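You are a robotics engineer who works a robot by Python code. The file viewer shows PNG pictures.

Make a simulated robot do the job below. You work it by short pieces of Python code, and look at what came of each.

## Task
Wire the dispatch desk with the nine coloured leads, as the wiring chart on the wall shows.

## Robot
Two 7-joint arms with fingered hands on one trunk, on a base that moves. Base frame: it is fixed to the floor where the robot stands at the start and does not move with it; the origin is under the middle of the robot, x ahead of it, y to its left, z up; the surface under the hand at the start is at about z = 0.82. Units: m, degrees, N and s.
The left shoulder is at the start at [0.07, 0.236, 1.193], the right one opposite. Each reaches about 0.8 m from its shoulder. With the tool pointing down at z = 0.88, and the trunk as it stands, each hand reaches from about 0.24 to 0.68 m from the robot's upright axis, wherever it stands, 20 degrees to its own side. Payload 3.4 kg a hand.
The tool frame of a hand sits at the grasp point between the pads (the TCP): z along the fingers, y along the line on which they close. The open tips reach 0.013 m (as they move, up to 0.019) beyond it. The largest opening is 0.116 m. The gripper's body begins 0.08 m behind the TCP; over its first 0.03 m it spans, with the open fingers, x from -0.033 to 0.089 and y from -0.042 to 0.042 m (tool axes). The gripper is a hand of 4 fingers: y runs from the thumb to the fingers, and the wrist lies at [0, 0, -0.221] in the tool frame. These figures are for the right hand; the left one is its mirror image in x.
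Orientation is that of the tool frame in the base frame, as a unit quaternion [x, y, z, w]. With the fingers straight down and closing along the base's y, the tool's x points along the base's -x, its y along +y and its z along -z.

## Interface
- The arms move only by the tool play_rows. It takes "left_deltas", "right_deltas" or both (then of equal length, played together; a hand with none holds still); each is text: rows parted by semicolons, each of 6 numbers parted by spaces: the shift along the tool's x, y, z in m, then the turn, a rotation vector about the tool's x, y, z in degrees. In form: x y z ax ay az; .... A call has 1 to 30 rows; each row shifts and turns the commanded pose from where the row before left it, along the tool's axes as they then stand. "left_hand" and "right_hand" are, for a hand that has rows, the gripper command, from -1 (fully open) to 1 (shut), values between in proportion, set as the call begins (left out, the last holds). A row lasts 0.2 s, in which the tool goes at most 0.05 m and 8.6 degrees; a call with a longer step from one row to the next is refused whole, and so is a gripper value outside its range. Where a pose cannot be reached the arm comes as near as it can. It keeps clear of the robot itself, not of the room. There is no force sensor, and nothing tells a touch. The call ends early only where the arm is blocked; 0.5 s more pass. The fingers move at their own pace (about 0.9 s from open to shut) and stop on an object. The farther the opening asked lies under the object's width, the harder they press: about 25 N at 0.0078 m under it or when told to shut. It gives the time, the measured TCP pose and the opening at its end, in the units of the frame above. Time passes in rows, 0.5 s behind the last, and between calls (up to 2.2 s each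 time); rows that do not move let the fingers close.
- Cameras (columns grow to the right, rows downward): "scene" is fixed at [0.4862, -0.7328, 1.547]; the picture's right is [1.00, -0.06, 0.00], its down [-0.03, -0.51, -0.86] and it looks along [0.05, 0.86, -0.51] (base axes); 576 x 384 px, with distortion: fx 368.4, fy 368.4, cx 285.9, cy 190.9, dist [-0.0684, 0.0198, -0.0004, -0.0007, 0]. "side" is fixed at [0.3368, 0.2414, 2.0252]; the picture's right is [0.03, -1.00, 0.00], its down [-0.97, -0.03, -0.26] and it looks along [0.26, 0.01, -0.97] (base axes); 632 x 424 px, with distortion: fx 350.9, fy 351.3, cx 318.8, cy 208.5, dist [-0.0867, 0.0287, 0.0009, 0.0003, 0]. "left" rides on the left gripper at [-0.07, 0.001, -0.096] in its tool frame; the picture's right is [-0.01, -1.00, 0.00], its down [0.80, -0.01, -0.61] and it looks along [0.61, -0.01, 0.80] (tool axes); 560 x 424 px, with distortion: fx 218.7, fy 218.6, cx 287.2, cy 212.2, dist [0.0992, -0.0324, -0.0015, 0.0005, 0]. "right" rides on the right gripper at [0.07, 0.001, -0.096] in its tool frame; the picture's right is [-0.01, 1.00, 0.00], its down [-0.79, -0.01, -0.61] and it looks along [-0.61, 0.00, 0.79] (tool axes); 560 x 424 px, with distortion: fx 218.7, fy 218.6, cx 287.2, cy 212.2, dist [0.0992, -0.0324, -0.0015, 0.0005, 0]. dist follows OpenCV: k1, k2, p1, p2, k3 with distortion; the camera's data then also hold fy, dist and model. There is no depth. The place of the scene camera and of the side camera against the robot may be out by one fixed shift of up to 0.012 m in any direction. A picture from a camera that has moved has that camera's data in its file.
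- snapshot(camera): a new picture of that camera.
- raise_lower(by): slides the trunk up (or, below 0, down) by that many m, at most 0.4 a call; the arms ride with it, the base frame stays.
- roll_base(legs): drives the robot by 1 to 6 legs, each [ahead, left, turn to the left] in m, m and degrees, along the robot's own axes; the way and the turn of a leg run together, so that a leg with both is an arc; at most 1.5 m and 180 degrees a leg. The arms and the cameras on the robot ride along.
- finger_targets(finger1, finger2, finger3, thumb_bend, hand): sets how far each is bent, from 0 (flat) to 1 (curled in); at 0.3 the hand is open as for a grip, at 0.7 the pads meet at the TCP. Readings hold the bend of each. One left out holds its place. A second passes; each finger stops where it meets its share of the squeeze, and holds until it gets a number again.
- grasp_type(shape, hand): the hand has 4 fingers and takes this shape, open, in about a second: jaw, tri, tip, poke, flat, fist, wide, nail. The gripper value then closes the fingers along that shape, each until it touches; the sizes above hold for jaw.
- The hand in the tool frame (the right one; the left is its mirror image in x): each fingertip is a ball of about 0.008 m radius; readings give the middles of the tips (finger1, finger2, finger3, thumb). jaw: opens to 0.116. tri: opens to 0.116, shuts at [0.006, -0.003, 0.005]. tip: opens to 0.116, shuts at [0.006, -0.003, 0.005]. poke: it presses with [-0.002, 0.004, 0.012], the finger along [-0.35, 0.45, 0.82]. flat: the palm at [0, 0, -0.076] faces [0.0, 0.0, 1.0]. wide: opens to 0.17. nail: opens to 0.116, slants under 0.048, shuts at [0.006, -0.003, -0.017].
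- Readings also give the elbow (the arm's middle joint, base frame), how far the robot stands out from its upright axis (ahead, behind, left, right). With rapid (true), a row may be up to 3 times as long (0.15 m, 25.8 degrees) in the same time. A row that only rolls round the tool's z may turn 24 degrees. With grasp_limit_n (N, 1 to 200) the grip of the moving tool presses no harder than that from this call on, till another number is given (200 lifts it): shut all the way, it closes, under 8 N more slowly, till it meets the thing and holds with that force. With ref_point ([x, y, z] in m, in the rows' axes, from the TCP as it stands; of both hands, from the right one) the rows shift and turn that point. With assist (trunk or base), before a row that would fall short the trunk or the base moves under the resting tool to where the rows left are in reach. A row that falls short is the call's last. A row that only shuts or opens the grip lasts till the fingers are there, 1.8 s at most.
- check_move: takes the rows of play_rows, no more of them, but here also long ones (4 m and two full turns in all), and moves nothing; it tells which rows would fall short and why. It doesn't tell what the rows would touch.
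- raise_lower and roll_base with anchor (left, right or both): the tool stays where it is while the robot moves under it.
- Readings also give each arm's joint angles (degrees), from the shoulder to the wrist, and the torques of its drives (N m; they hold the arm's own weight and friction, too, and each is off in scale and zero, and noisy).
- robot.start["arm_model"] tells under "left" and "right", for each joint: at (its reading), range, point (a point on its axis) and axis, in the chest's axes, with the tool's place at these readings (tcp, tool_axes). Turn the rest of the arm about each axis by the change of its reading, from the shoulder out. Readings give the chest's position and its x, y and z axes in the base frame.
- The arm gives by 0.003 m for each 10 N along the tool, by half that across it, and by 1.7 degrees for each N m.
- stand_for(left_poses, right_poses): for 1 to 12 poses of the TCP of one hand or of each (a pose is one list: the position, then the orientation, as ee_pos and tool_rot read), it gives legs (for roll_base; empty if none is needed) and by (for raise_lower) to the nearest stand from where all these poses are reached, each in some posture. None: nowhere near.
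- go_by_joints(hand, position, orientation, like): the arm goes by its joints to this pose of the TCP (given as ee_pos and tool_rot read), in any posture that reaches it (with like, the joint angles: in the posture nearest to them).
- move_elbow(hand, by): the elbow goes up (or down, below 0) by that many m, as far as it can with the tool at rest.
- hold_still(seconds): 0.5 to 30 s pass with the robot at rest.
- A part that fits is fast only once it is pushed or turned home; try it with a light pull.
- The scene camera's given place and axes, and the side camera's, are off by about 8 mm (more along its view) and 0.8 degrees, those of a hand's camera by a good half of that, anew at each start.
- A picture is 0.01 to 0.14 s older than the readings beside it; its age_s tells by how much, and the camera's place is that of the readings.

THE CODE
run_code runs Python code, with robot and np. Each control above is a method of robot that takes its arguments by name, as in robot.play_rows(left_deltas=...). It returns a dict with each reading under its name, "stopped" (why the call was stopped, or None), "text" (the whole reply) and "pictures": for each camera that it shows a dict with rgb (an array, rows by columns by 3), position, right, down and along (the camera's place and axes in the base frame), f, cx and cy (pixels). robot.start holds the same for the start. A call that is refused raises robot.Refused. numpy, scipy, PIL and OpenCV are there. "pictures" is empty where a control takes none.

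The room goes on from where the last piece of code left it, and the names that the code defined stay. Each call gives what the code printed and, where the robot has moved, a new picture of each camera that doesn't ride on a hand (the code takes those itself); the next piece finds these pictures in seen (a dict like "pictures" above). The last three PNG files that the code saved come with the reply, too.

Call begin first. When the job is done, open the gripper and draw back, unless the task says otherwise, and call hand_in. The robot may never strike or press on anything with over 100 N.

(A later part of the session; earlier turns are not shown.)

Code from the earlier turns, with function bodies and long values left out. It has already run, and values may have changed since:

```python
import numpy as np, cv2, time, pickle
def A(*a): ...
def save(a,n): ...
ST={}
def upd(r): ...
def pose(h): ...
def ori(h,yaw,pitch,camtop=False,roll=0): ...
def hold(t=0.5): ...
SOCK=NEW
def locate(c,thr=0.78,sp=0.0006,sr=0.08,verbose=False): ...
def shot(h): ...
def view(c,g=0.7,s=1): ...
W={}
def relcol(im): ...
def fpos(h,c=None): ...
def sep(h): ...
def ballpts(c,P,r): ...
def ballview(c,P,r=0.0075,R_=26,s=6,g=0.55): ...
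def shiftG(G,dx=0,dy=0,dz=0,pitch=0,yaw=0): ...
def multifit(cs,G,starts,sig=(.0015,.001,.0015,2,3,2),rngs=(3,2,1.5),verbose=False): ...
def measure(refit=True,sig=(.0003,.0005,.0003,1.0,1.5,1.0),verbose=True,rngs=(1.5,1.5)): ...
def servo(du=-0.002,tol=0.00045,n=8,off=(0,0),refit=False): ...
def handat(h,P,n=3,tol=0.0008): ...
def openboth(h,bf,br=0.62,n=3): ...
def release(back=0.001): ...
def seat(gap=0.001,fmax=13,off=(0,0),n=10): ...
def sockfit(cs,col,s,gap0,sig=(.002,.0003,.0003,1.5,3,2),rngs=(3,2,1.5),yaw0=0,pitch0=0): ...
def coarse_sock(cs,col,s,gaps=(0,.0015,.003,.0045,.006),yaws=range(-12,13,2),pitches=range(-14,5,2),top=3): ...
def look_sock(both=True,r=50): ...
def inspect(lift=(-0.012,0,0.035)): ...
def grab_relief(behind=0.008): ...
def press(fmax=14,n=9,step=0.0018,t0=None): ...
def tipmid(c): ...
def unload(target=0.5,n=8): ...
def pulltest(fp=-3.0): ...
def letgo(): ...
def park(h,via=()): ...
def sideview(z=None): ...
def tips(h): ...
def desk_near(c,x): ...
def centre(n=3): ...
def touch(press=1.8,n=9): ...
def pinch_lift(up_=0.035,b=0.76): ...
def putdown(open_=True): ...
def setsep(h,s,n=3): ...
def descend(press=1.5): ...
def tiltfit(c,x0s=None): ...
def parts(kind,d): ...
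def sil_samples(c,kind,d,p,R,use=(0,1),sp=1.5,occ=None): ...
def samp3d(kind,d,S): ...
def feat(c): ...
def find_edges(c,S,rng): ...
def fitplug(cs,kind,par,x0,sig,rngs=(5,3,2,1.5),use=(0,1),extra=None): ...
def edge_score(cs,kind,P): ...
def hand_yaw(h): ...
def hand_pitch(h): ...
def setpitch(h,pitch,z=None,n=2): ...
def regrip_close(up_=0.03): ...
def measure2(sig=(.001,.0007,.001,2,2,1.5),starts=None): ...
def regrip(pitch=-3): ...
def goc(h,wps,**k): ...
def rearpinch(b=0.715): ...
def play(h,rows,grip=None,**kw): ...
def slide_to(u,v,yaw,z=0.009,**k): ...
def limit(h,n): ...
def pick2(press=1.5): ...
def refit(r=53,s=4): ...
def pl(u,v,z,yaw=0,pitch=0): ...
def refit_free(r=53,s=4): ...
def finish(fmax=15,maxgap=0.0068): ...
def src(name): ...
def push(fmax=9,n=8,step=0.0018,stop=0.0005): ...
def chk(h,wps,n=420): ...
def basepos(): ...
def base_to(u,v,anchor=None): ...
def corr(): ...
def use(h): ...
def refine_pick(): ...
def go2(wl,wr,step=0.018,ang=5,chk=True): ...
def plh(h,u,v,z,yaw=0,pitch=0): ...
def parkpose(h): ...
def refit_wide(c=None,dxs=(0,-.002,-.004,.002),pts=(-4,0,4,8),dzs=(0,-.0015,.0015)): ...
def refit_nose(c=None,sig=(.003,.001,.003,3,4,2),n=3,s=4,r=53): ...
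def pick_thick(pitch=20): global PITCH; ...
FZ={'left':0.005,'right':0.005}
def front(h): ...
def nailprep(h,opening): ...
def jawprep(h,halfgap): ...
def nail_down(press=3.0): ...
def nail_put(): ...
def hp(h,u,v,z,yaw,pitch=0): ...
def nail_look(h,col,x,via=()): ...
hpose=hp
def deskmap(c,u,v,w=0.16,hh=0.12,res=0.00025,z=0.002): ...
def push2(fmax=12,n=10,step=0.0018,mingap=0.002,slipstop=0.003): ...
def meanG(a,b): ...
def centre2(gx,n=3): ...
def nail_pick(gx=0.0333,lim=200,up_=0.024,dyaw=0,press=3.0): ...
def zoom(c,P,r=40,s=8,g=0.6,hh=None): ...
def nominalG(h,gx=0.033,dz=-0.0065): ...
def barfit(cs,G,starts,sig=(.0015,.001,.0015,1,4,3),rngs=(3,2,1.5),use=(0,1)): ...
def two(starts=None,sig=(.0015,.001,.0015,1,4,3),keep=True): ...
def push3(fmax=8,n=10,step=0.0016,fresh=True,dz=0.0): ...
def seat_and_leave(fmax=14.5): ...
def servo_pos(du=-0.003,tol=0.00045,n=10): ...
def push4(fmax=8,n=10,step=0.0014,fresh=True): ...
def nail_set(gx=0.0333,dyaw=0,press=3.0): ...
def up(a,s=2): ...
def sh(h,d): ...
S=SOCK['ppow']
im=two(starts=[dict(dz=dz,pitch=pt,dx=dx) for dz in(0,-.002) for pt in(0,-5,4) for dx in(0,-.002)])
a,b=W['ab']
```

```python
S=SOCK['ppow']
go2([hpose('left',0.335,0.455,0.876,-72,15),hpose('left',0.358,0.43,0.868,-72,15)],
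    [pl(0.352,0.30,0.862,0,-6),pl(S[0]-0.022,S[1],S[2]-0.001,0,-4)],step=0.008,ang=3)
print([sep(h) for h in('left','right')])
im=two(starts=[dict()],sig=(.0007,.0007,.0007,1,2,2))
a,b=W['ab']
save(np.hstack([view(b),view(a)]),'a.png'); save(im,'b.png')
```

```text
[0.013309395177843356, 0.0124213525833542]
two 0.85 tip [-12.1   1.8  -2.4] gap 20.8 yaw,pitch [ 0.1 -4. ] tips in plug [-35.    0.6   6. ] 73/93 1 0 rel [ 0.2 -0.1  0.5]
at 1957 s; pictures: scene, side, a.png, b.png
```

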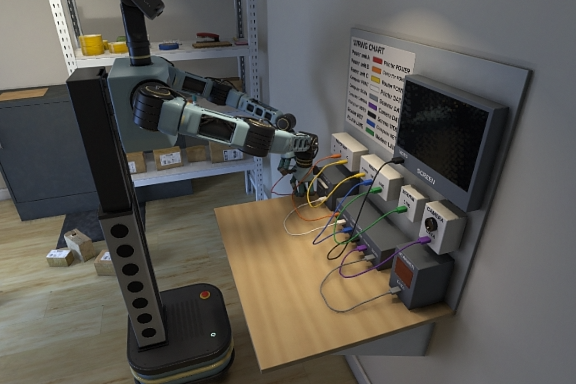

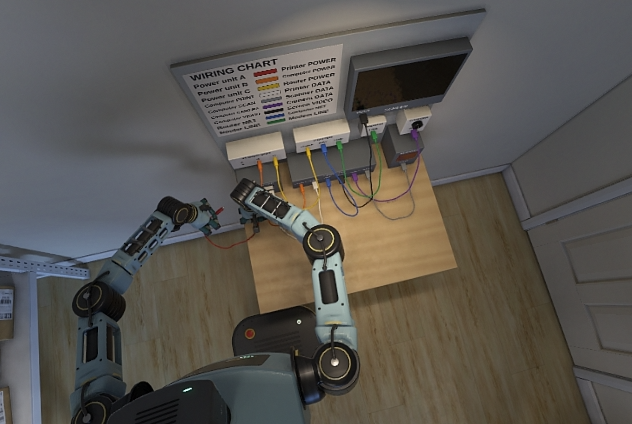

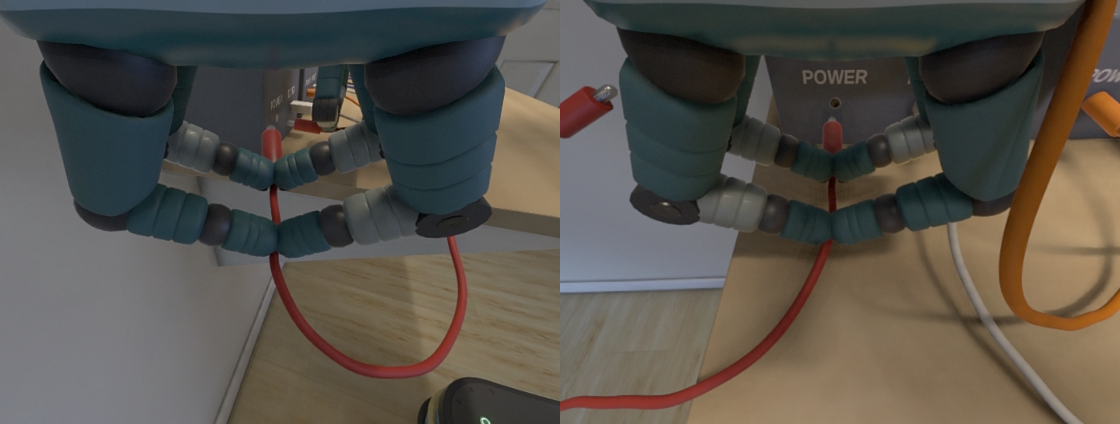

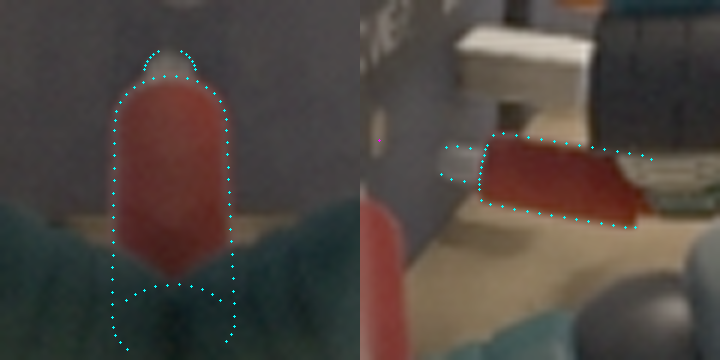

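```python
goc('left',[hpose('left',0.358,0.428,0.858,-72,14)],step=0.006); hold()
m=servo_pos(du=-0.003)
im=two(starts=[dict()],sig=(.0007,.0007,.0007,1,2,2))
a,b=W['ab']
save(np.hstack([view(b),view(a)]),'a.png'); save(im,'b.png'); save(np.hstack([zoom(a,S,r=36,s=8),zoom(b,S,r=36,s=8)]),'c.png')
```

```text
servo [[-12.1, 1.8, -2.3], [-7.3, -0.2, 0.4], [-2.2, -1.1, 0.2], [-3.3, 1.0, -0.4], [-4.0, 0.1, 1.0], [-2.3, 0.7, -0.4], [-2.2, 0.9, -0.3], [-4.3, -0.1, 0.1], [-3.3, -0.9, -0.9], [-3.3, 1.0, 0.1]]
tip [-3.3 -0.2  0.1] gap 12.0 ypr [ 0.1 -3.9  0.2] dG [-0.1  0.  -0.  -0.   0.1  0. ] 36/37 1 
two 0.89 tip [-2.5 -0.4 -0.6] gap 11.2 yaw,pitch [-0.4 -3.2] tips in plug [-35.7   0.3   6.2] 77/92 1 0 rel [0.4 0.1 0.1]
at 1965 s; pictures: scene, side, a.png, b.png, c.png
```

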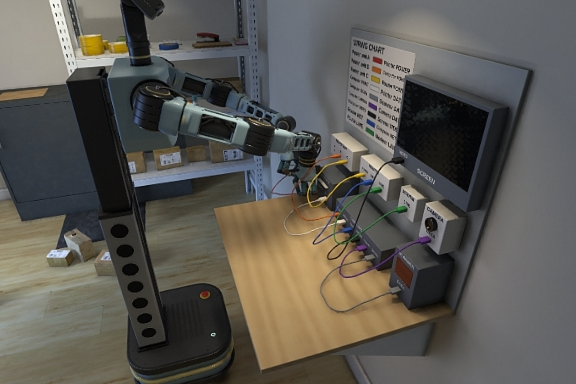

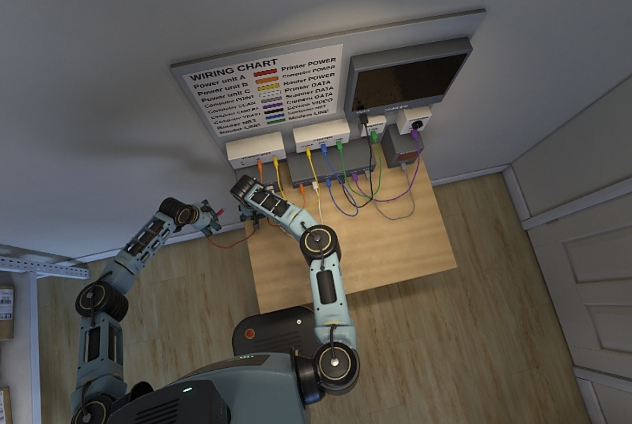

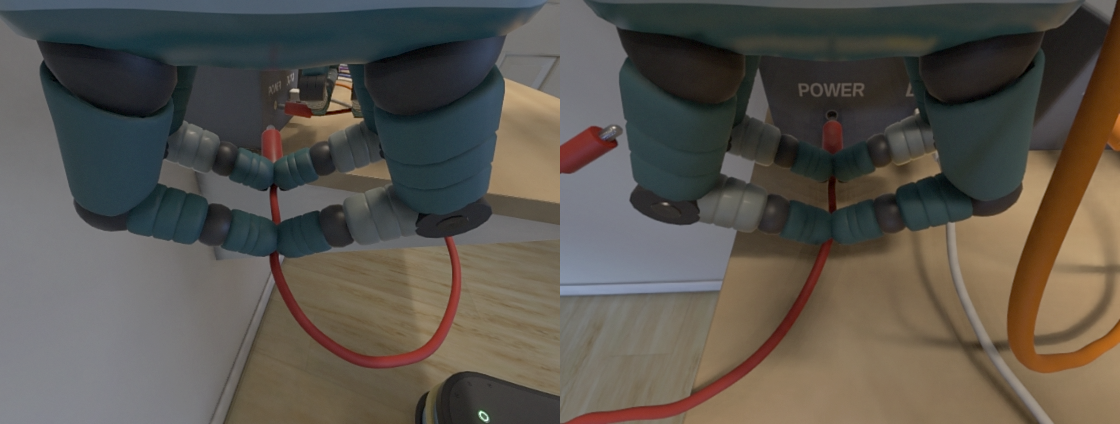

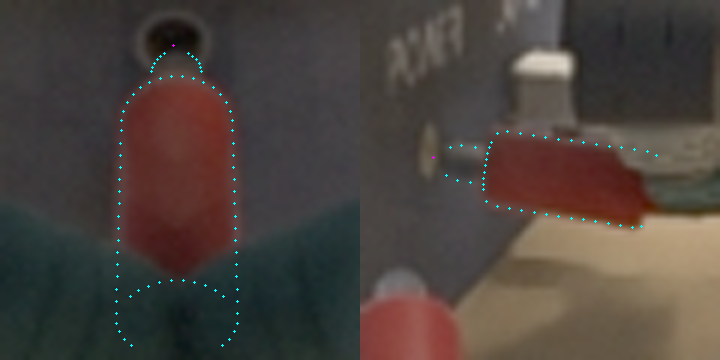

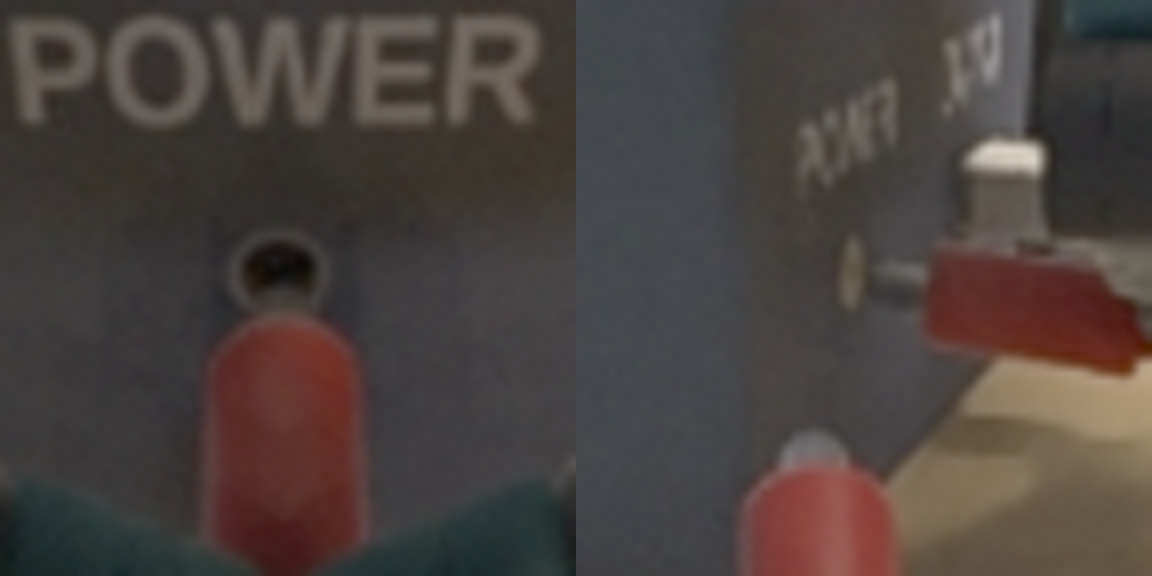

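```python
im=push4(fmax=12,n=12); save(im,'a.png')
```

```text
two 0.89 tip [-0.6  0.7  0.2] gap 9.3 yaw,pitch [-0.8 -3. ] tips in plug [-35.7   0.1   6.1] 72/91 1 0 rel [0.4 0.1 0.2]
     hand gap 9.3 off [0.8 0.3] k 0.0 F [-0.3 -0.  -0. ] sep 12.4
two 0.87 tip [ 0.8 -0.4 -0.4] gap 7.9 yaw,pitch [-2.  -1.9] tips in plug [-36.   -0.1   5.9] 72/91 1 0 rel [ 0.2 -0.   0.2]
     hand gap 8.0 off [0.3 0.3] k 0.0 F [ 1.   0.1 -0.6] sep 12.9
two 0.88 tip [ 1.3 -0.5 -0.4] gap 7.4 yaw,pitch [-1.3 -1.6] tips in plug [-36.1  -0.3   5.9] 68/90 1 0 rel [ 0.2 -0.   0.1]
     hand gap 7.7 off [-0.5  0.5] k 0.2 F [ 1.8  0.5 -1.3] sep 12.9
two 0.88 tip [ 2.5 -0.5 -0.7] gap 6.2 yaw,pitch [ 0.5 -1.4] tips in plug [-36.3  -0.2   5.9] 72/90 1 0 rel [0.2 0.  0.1]
     hand gap 6.7 off [-1.7  0.4] k 0.3 F [ 3.8  0.1 -0.6] sep 12.5
two 0.86 tip [ 2.8 -0.2 -0.3] gap 5.9 yaw,pitch [ 0.2 -1.8] tips in plug [-35.6   0.    6. ] 68/89 1 0 rel [0.3 0.  0.1]
     hand gap 5.6 off [-1.   0.6] k 0.8 F [ 5.   0.7 -0.1] sep 12.5
two 0.87 tip [ 4.  -0.3 -0.4] gap 4.7 yaw,pitch [-0.3 -0. ] tips in plug [-36.1   0.1   6. ] 65/89 1 0 rel [0.2 0.  0.1]
     hand gap 4.8 off [-0.6  1.8] k 0.9 F [6.5 0.5 1.7] sep 12.5
two 0.85 tip [ 4.7 -0.4 -0.5] gap 4.0 yaw,pitch [-1.  -0.1] tips in plug [-36.2  -0.1   6.5] 67/91 1 0 rel [ 0.4  0.1 -0.1]
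     hand gap 4.2 off [-0.4  2.1] k 1.0 F [7.9 0.1 0.1] sep 12.5
two 0.84 tip [ 6.  -0.4 -1.1] gap 2.7 yaw,pitch [-1.5  0.6] tips in plug [-36.5  -0.2   6.6] 63/90 1 0 rel [ 0.1  0.  -0.1]
     hand gap 3.0 off [0.  2.3] k 1.0 F [10.3  0.2 -0.5] sep 12.5
two 0.89 tip [ 6.5 -0.5 -0.9] gap 2.2 yaw,pitch [-2.5 -0.4] tips in plug [-36.6  -0.3   6.8] 68/90 1 0 rel [ 0.2  0.1 -0.2]
     hand gap 2.8 off [0.4 1.9] k 1.0 F [13.1  0.2 -1.3] sep 12.5
at 1971 s; pictures: scene, side, a.png
```

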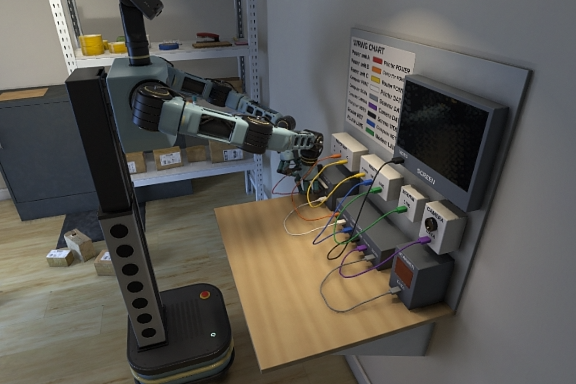

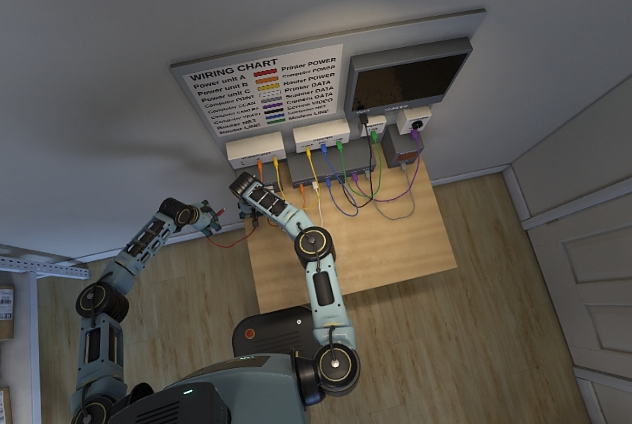

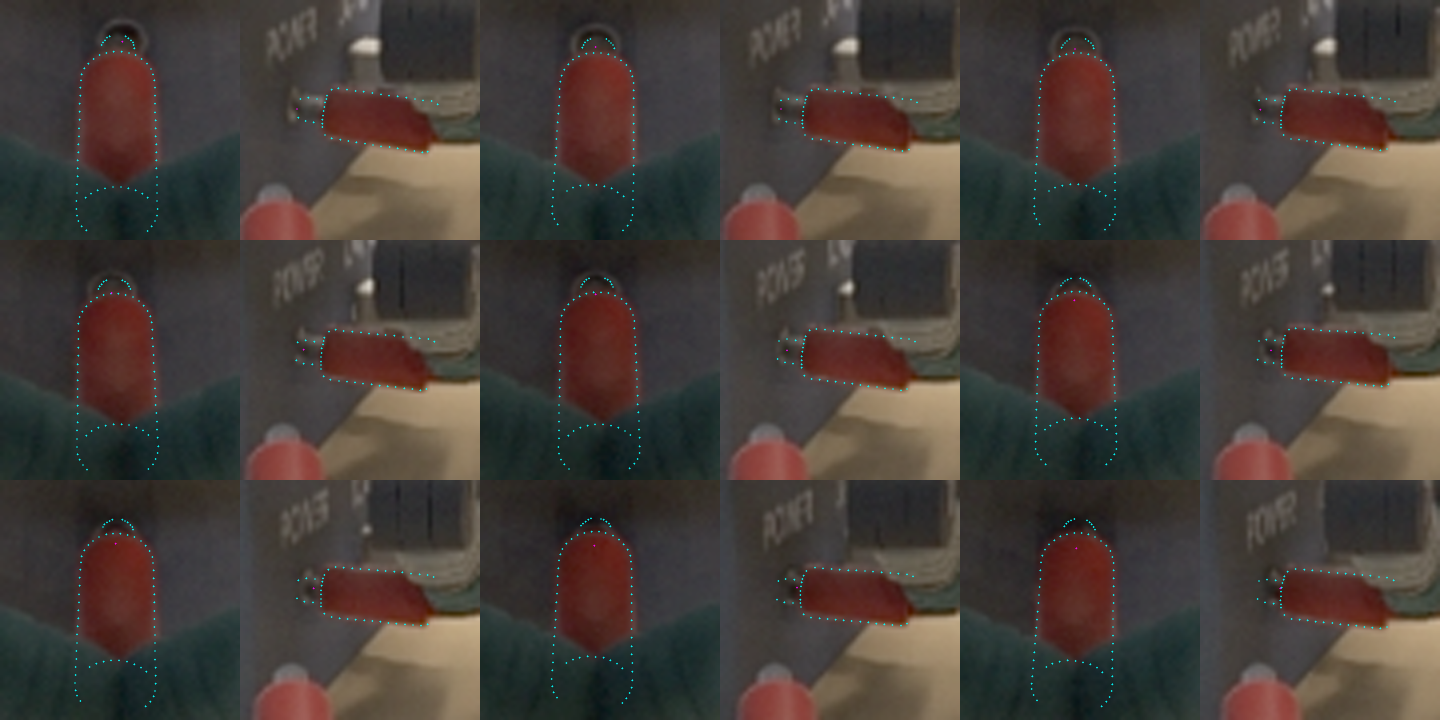

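```python
im=push4(fmax=19,n=6,fresh=False); save(im,'a.png')
a,b=W['ab']; save(np.hstack([zoom(a,S,r=36,s=8),zoom(b,S+A(0,0,0.012),r=48,s=6)]),'c.png')
```

```text
two 0.80 tip [ 8.7 -0.5 -0.9] gap -0.0 yaw,pitch [-2.2 -0.2] tips in plug [-37.2  -0.5   7.2] 61/91 1 0 rel [ 0.1  0.1 -0.2]
     hand gap 1.2 off [0.2 2.4] k 1.0 F [9.6 0.2 0.6] sep 12.5
at 1971 s; pictures: scene, side, a.png, c.png
```

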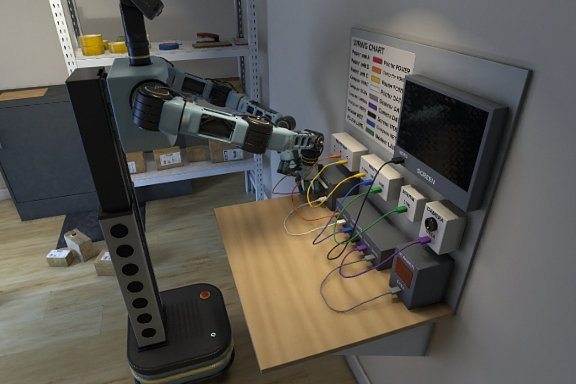

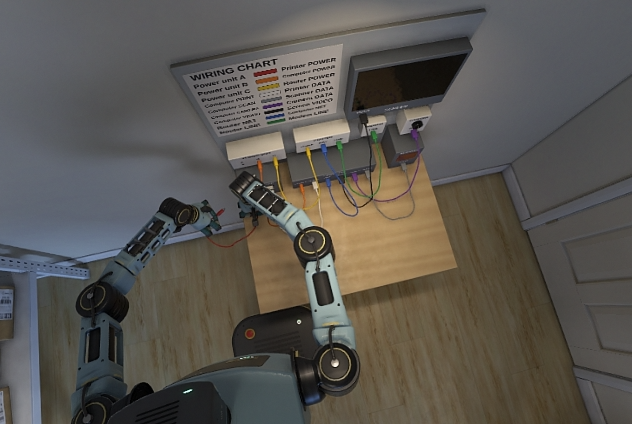

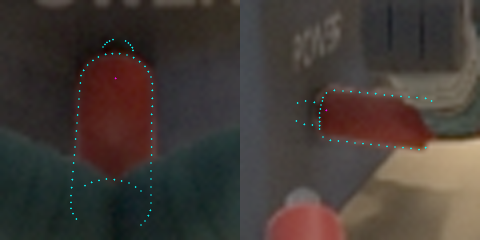

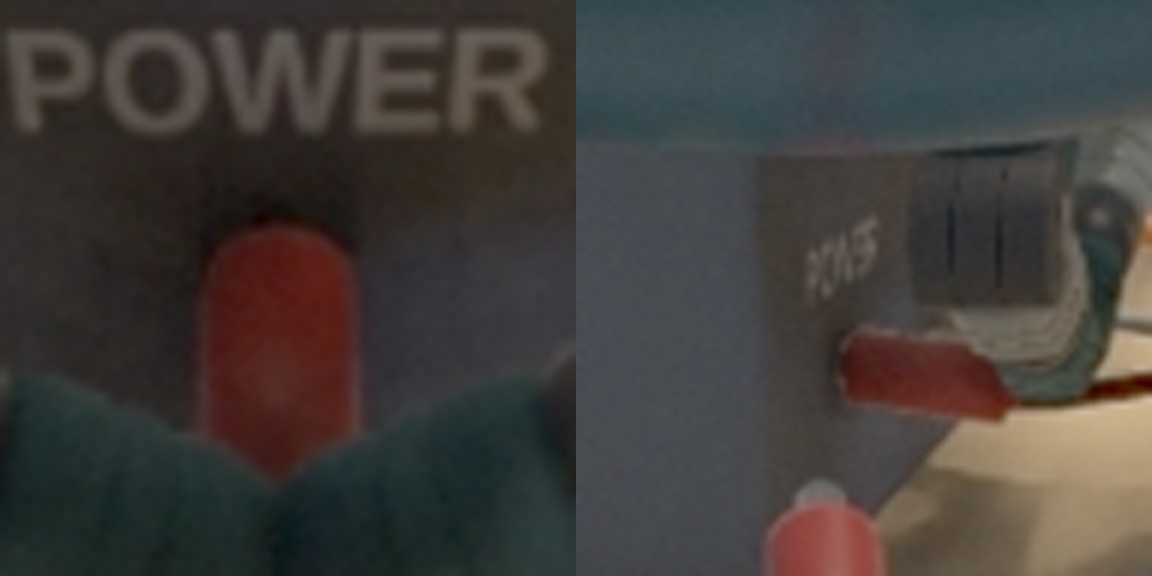

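```python
im=seat_and_leave(fmax=16); save(im,'a.png')
a=locate(shot('right')); b=locate(shot('left')); save(np.hstack([view(b),view(a)]),'b.png'); save(np.hstack([zoom(a,S,r=36,s=8),zoom(b,S,r=36,s=8)]),'c.png')
```

```text
seat u -37.2 F 9.6
  seat u -35.3 F 10.0
  seat u -35.3 F 12.9
  seat u -35.2 F 15.2
  seat u -35.2 F 19.0
pull: u -34.7 -> -34.7 at F -4.8
pressed again: u -34.6 F 12.3
own view: gap -0.8 [ 0.   1.1 -0.9] {'n': 62, 'good': 44, 'med': 0.14}
two views: gap -0.5 [-0.   2.9 -0.9] {'n': 107, 'good': 61, 'med': 0.28}
at 1983 s; pictures: scene, side, a.png, b.png, c.png
```

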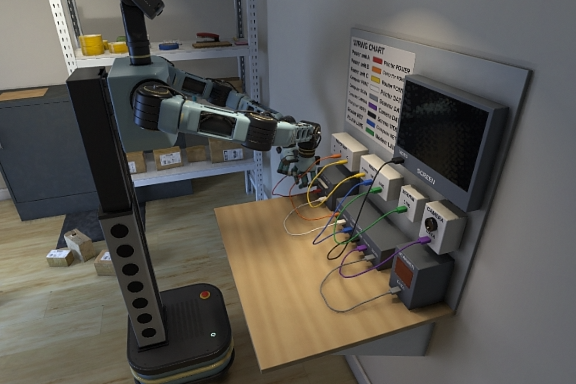

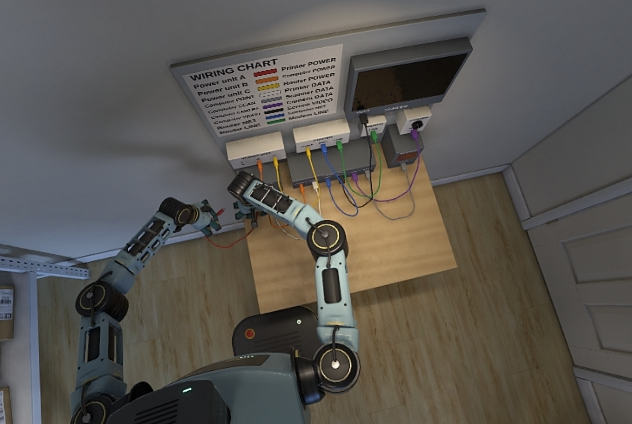

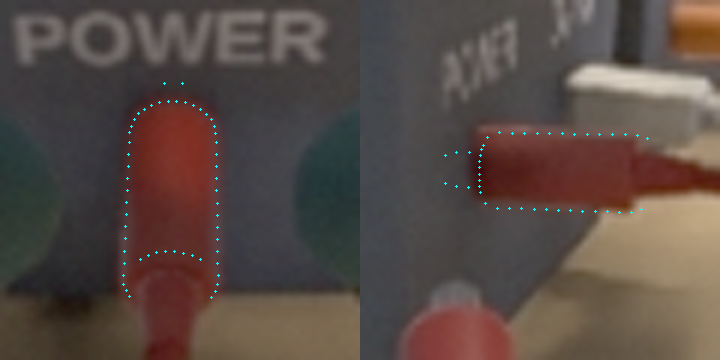

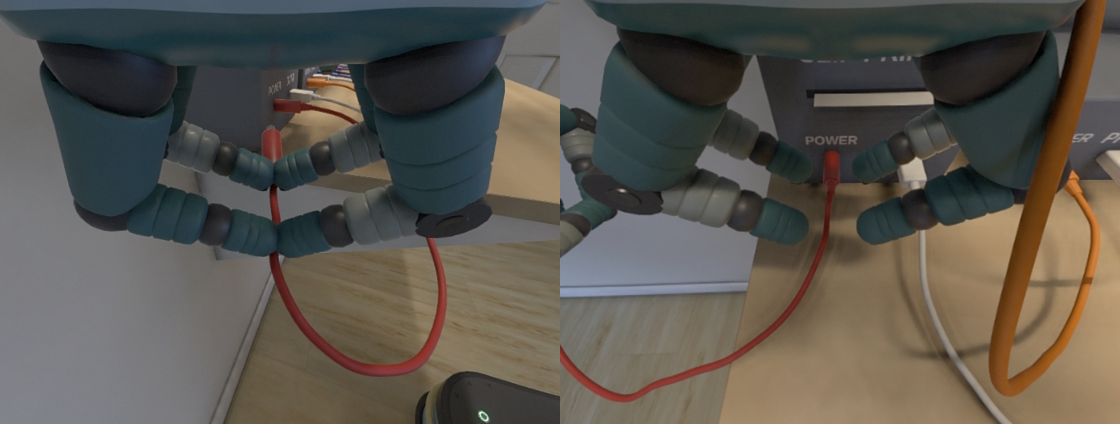

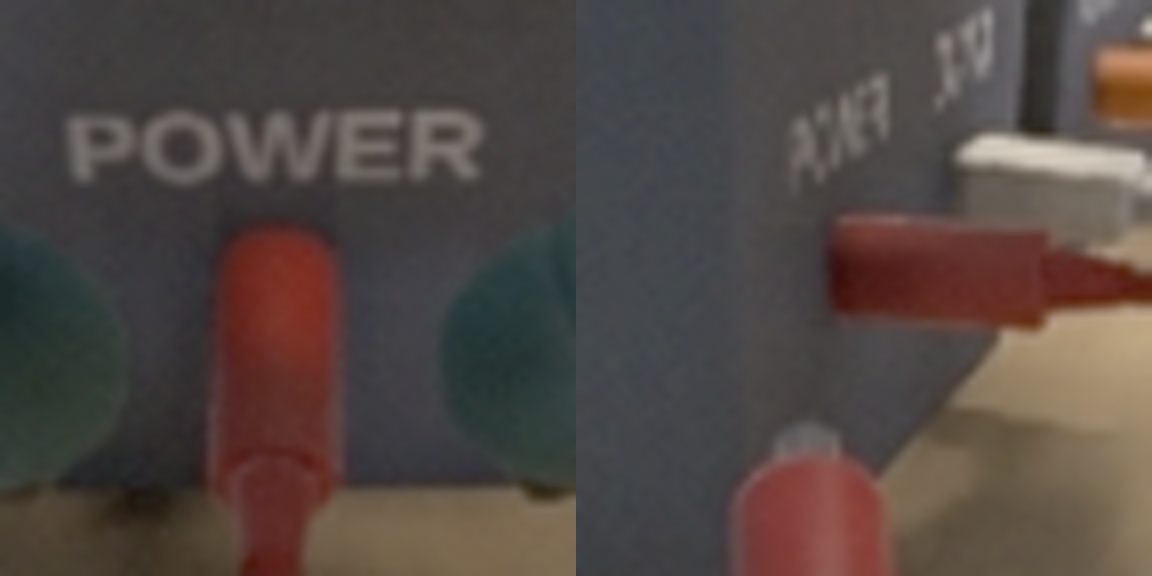

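```python
goc('right',[hpose('right',0.33,0.292,0.895,0,0),hpose('right',0.25,0.295,0.92,0,5),hpose('right',0.19,0.26,1.0,0,10),hpose('right',0.16,0.17,1.06,10,15)],step=0.018,ang=5); hold()
use('left'); W['s']='A'; W['col']='red'
goc('left',[hpose('left',0.32,0.42,0.885,-55,8),hpose('left',0.29,0.38,0.95,-25,3),hpose('left',0.29,0.34,1.0,-5,0)],step=0.014,ang=4); hold()
print(sep('left'))
a=locate(shot('left')); b=locate(shot('right')); save(np.hstack([view(a),view(b)]),'b.png'); save(zoom(a,fpos('left',a),r=60,s=5),'a.png')
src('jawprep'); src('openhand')
```

```text
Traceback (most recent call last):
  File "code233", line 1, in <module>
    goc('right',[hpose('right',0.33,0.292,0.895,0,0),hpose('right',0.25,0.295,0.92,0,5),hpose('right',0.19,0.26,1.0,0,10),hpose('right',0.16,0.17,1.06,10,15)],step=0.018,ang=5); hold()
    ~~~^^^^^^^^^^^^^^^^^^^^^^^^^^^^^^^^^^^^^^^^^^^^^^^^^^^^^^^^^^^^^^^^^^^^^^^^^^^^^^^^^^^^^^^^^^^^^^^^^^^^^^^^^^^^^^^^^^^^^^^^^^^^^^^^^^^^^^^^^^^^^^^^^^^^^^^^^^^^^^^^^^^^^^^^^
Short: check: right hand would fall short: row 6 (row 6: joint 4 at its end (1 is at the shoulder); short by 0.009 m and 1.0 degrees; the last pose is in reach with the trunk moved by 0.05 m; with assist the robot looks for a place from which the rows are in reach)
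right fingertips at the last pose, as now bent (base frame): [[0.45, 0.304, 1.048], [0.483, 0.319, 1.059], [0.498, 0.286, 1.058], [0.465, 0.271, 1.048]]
at 1983 s; pictures: scene, side
```

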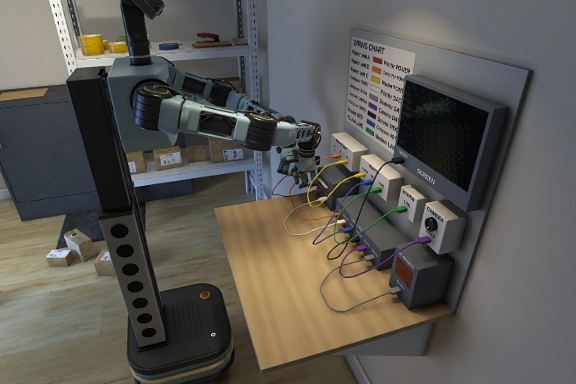

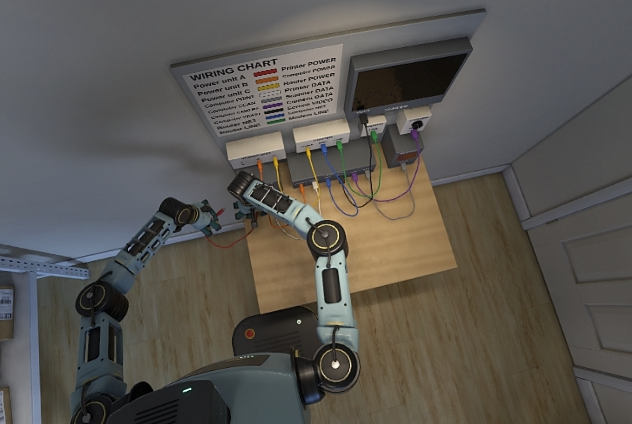

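```python
goc('right',[hpose('right',0.33,0.292,0.895,0,0),hpose('right',0.25,0.295,0.92,0,3),hpose('right',0.225,0.28,1.0,0,3),hpose('right',0.22,0.19,1.05,15,0)],step=0.018,ang=5); hold()
use('left'); W['s']='A'; W['col']='red'
goc('left',[hpose('left',0.32,0.42,0.885,-55,8),hpose('left',0.29,0.39,0.95,-25,3),hpose('left',0.29,0.36,1.0,-5,0)],step=0.014,ang=4); hold()
print(sep('left'))
a=locate(shot('left')); b=locate(shot('right')); save(np.hstack([view(a),view(b)]),'b.png'); save(zoom(a,fpos('left',a),r=60,s=5),'a.png')
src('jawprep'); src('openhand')
```

```text
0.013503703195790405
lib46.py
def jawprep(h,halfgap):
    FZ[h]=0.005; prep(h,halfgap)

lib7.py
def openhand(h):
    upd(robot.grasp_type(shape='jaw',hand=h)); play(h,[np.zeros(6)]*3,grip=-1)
at 1993 s; pictures: scene, side, b.png, a.png
```

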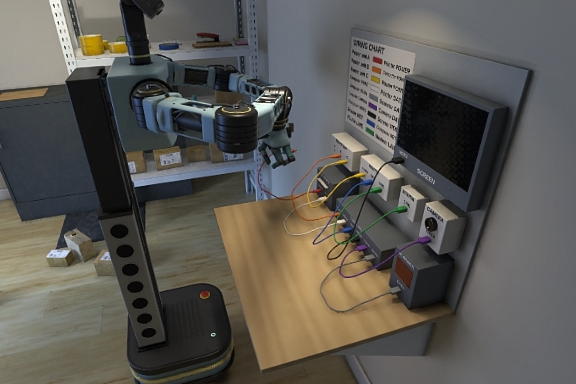

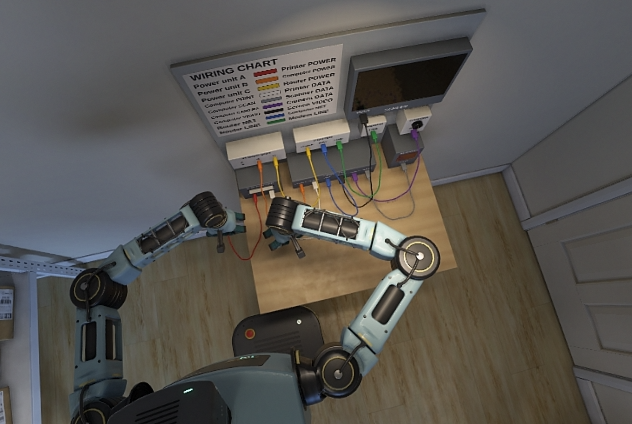

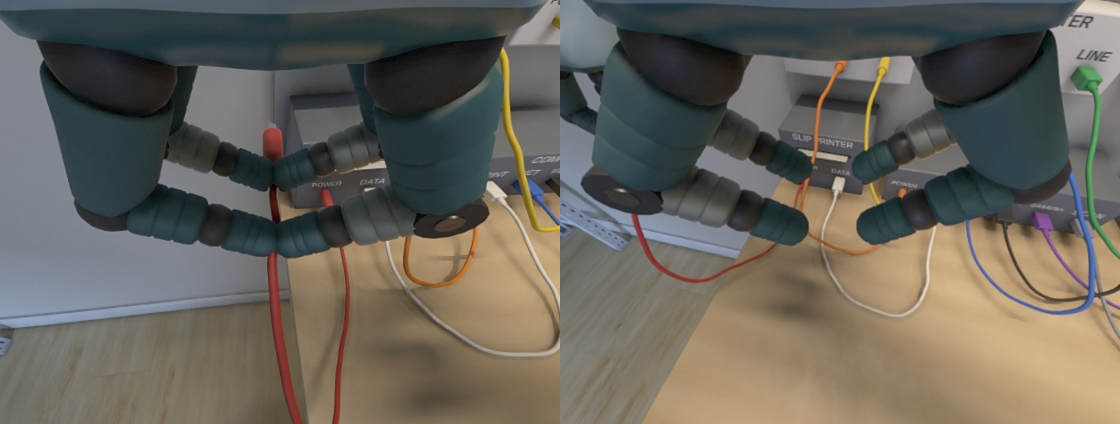

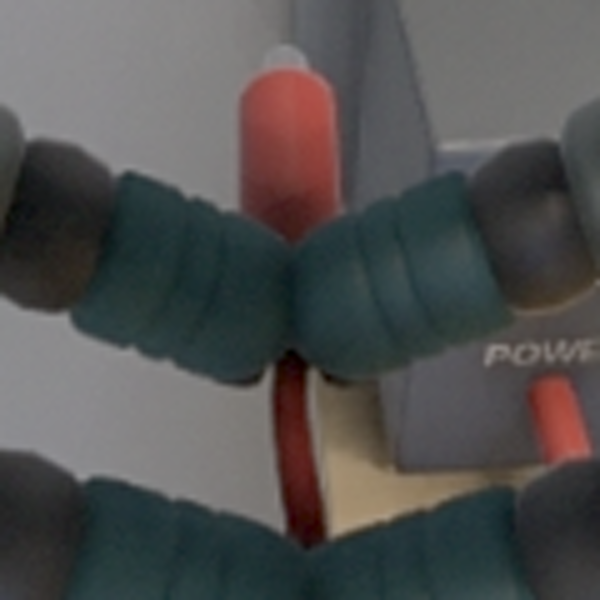

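```python
upd(robot.grasp_type(shape='jaw',hand='right')); play('right',[np.zeros(6)]*2,grip=-0.2); FZ['right']=0.005
base_to(-0.18,0.21,anchor='both')
S=SOCK['A']
for h in('left','right'): print(h,pose(h)[0],ST[h+'_joint angles'])
print(sep('left'))
chk('left',[pl(0.37,0.30,1.014,0,-7),pl(S[0]-0.02,S[1],S[2],0,-3),pl(S[0]+0.003,S[1],S[2],0,-3)])
chk('right',[(A(0.27,0.15,1.06),ori('right',50,15)),(A(0.32,0.145,1.045),ori('right',80,25)),(A(0.38,0.145,1.04),ori('right',80,25))])
```

```text
base [-0.1797  0.2154  0.6   ]
left [0.2705 0.3674 0.9831] [77.4, 43.2, -86.9, 105.9, 79.6, -87.2, -33.0]
right [0.2024 0.1909 1.0296] [89.6, 26.1, -93.0, 111.7, 88.6, -87.1, -18.5]
0.013503703195790405
left OK
right OK
at 2001 s; pictures: scene, side
```

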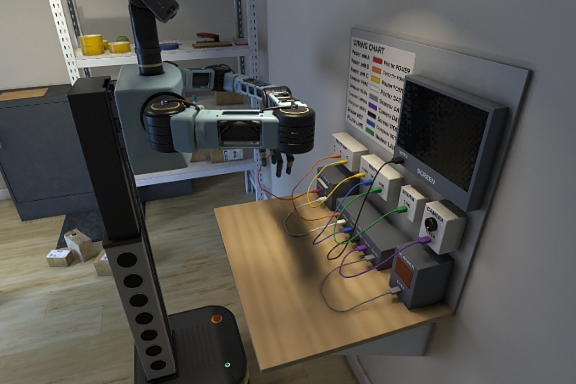

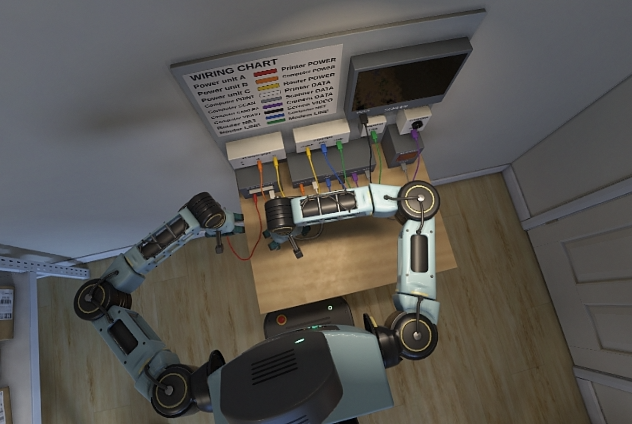

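```python
go2([hpose('left',0.32,0.32,1.012,0,0),hpose('left',0.345,0.29,1.016,0,0)],
    [(A(0.25,0.16,1.06),ori('right',50,15)),(A(0.325,0.15,1.045),ori('right',80,25))],step=0.012,ang=4)
print(sep('left'))
im=two(starts=[dict(dz=dz,pitch=pt,dx=dx) for dz in(0,-.002) for pt in(0,-6,4) for dx in(0,-.002)])
a,b=W['ab']
save(np.hstack([view(a),view(b)]),'a.png'); save(im,'b.png')
```

```text
0.013503703195790405
two 0.82 tip [-62.2   6.3   2.6] gap 70.8 yaw,pitch [ 1.3 -8.4] tips in plug [-34.5   0.3   5.9] 64/79 0 0 rel [0.2 0.  0.1]
at 2005 s; pictures: scene, side, a.png, b.png
```

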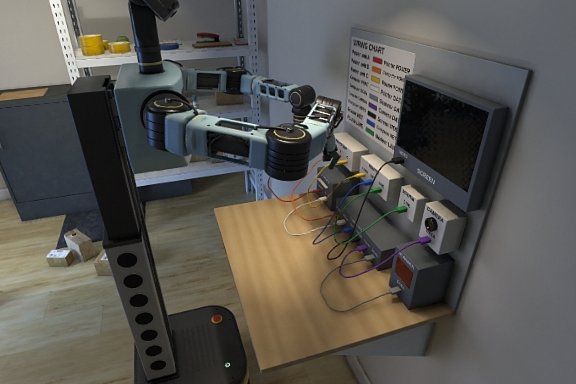

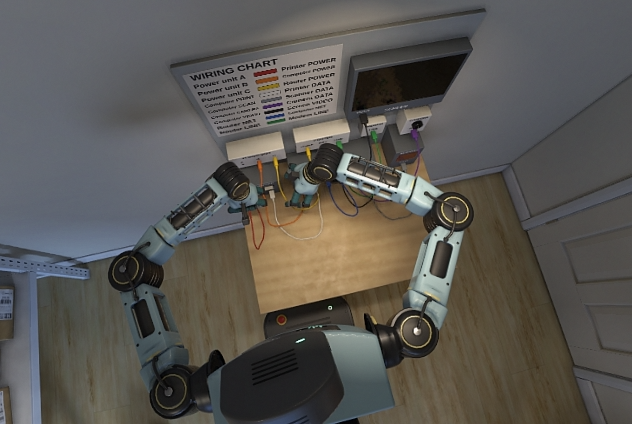

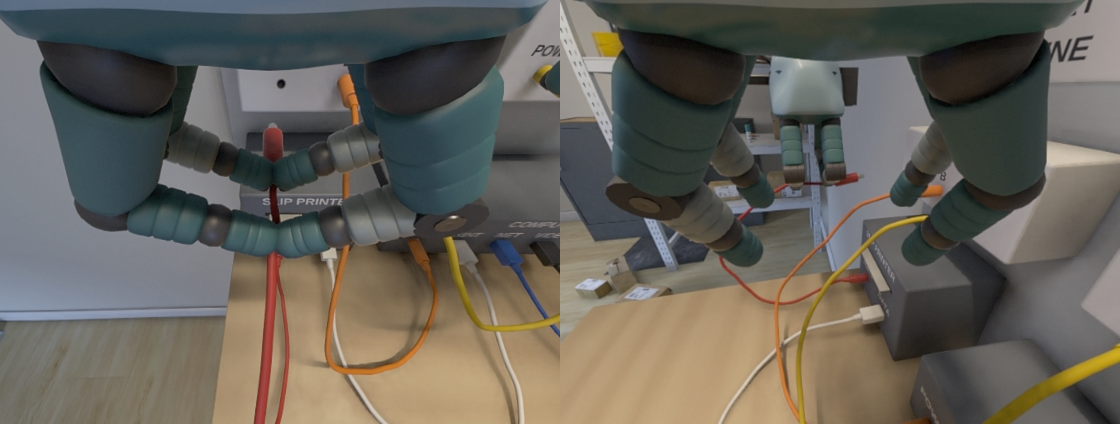

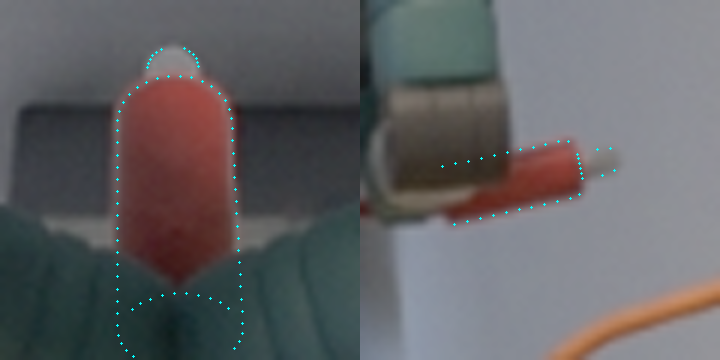

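```python
go2([pl(0.41,S[1]+0.002,S[2],0,-6),pl(S[0]-0.022,S[1],S[2]-0.001,0,-4.5)],
    [(A(0.35,0.15,1.05),ori('right',80,25)),(A(0.372,0.148,1.052),ori('right',78,24))],step=0.008,ang=3)
print(sep('left'))
im=two(starts=[dict()],sig=(.0007,.0007,.0007,1,2,2))
a,b=W['ab']
save(np.hstack([view(a),view(b)]),'a.png'); save(im,'b.png'); save(np.hstack([zoom(a,S,r=36,s=8),zoom(b,S,r=36,s=8)]),'c.png')
```

```text
0.013503703195790405
two 0.82 tip [-13.7   0.6  -1.8] gap 22.3 yaw,pitch [ 0.5 -4.3] tips in plug [-34.5   0.4   5.8] 61/72 1 1 rel [-0.1 -0.  -0.1]
at 2008 s; pictures: scene, side, a.png, b.png, c.png
```

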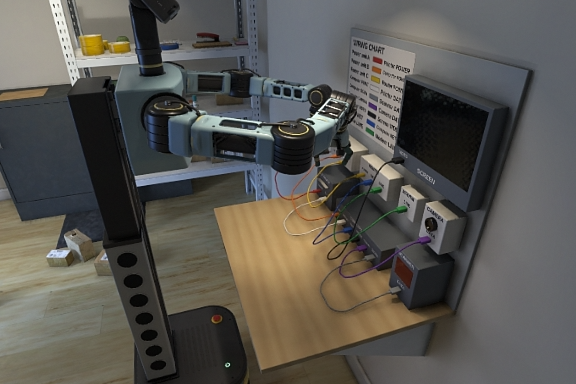

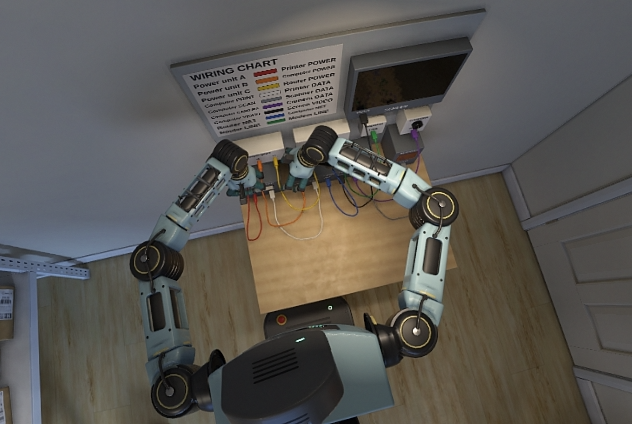

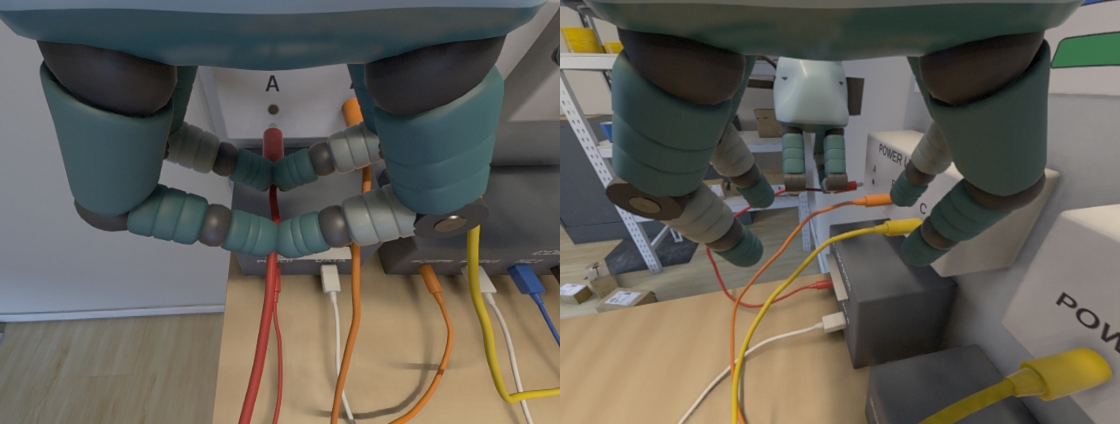

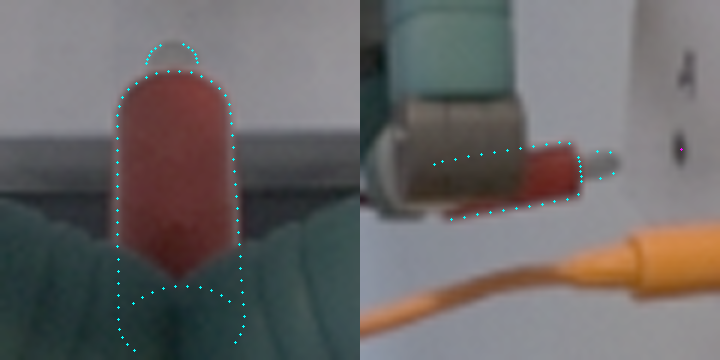

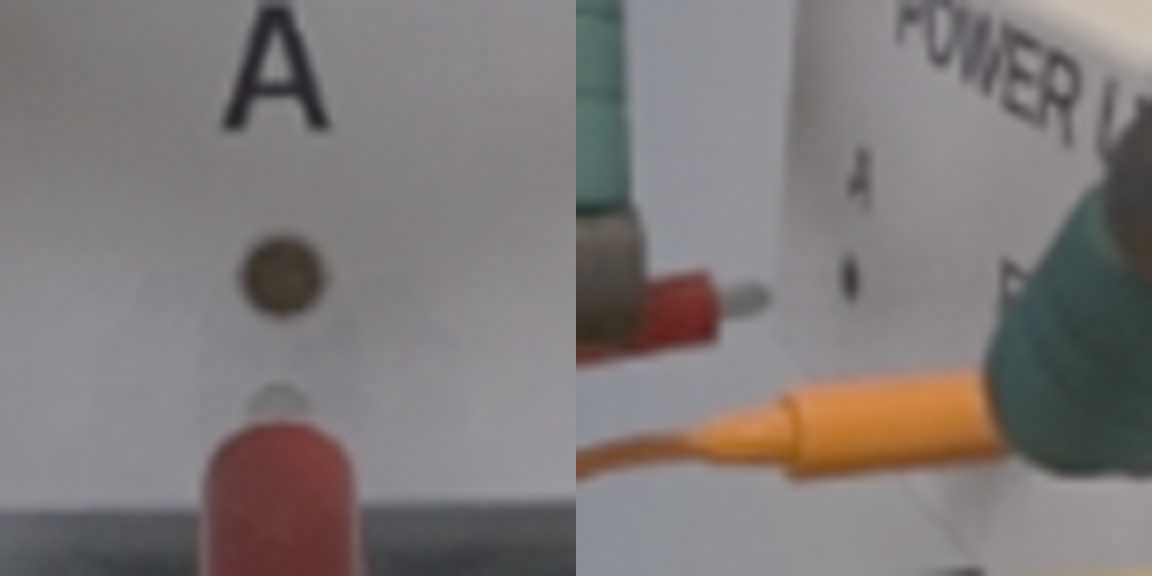

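```python
m=servo_pos(du=-0.0025)
im=two(starts=[dict()],sig=(.0007,.0007,.0007,1,2,2))
a,b=W['ab']
save(im,'b.png'); save(np.hstack([zoom(a,S,r=36,s=8),zoom(b,S,r=36,s=8)]),'c.png')
```

```text
servo [[-13.7, 0.6, -1.8], [-4.2, -0.4, -1.2], [-2.1, -0.1, 0.1]]
tip [-2.1  0.   0.1] gap 10.8 ypr [ 0.4 -4.1  0. ] dG [ 0.   0.1 -0.   0.   0.   0. ] 37/39 1 
two 0.96 tip [-1.9 -0.1  0. ] gap 10.6 yaw,pitch [ 0.1 -4.2] tips in plug [-34.7   0.2   6. ] 62/69 1 1 rel [ 0.  -0.  -0.1]
at 2009 s; pictures: scene, side, b.png, c.png
```

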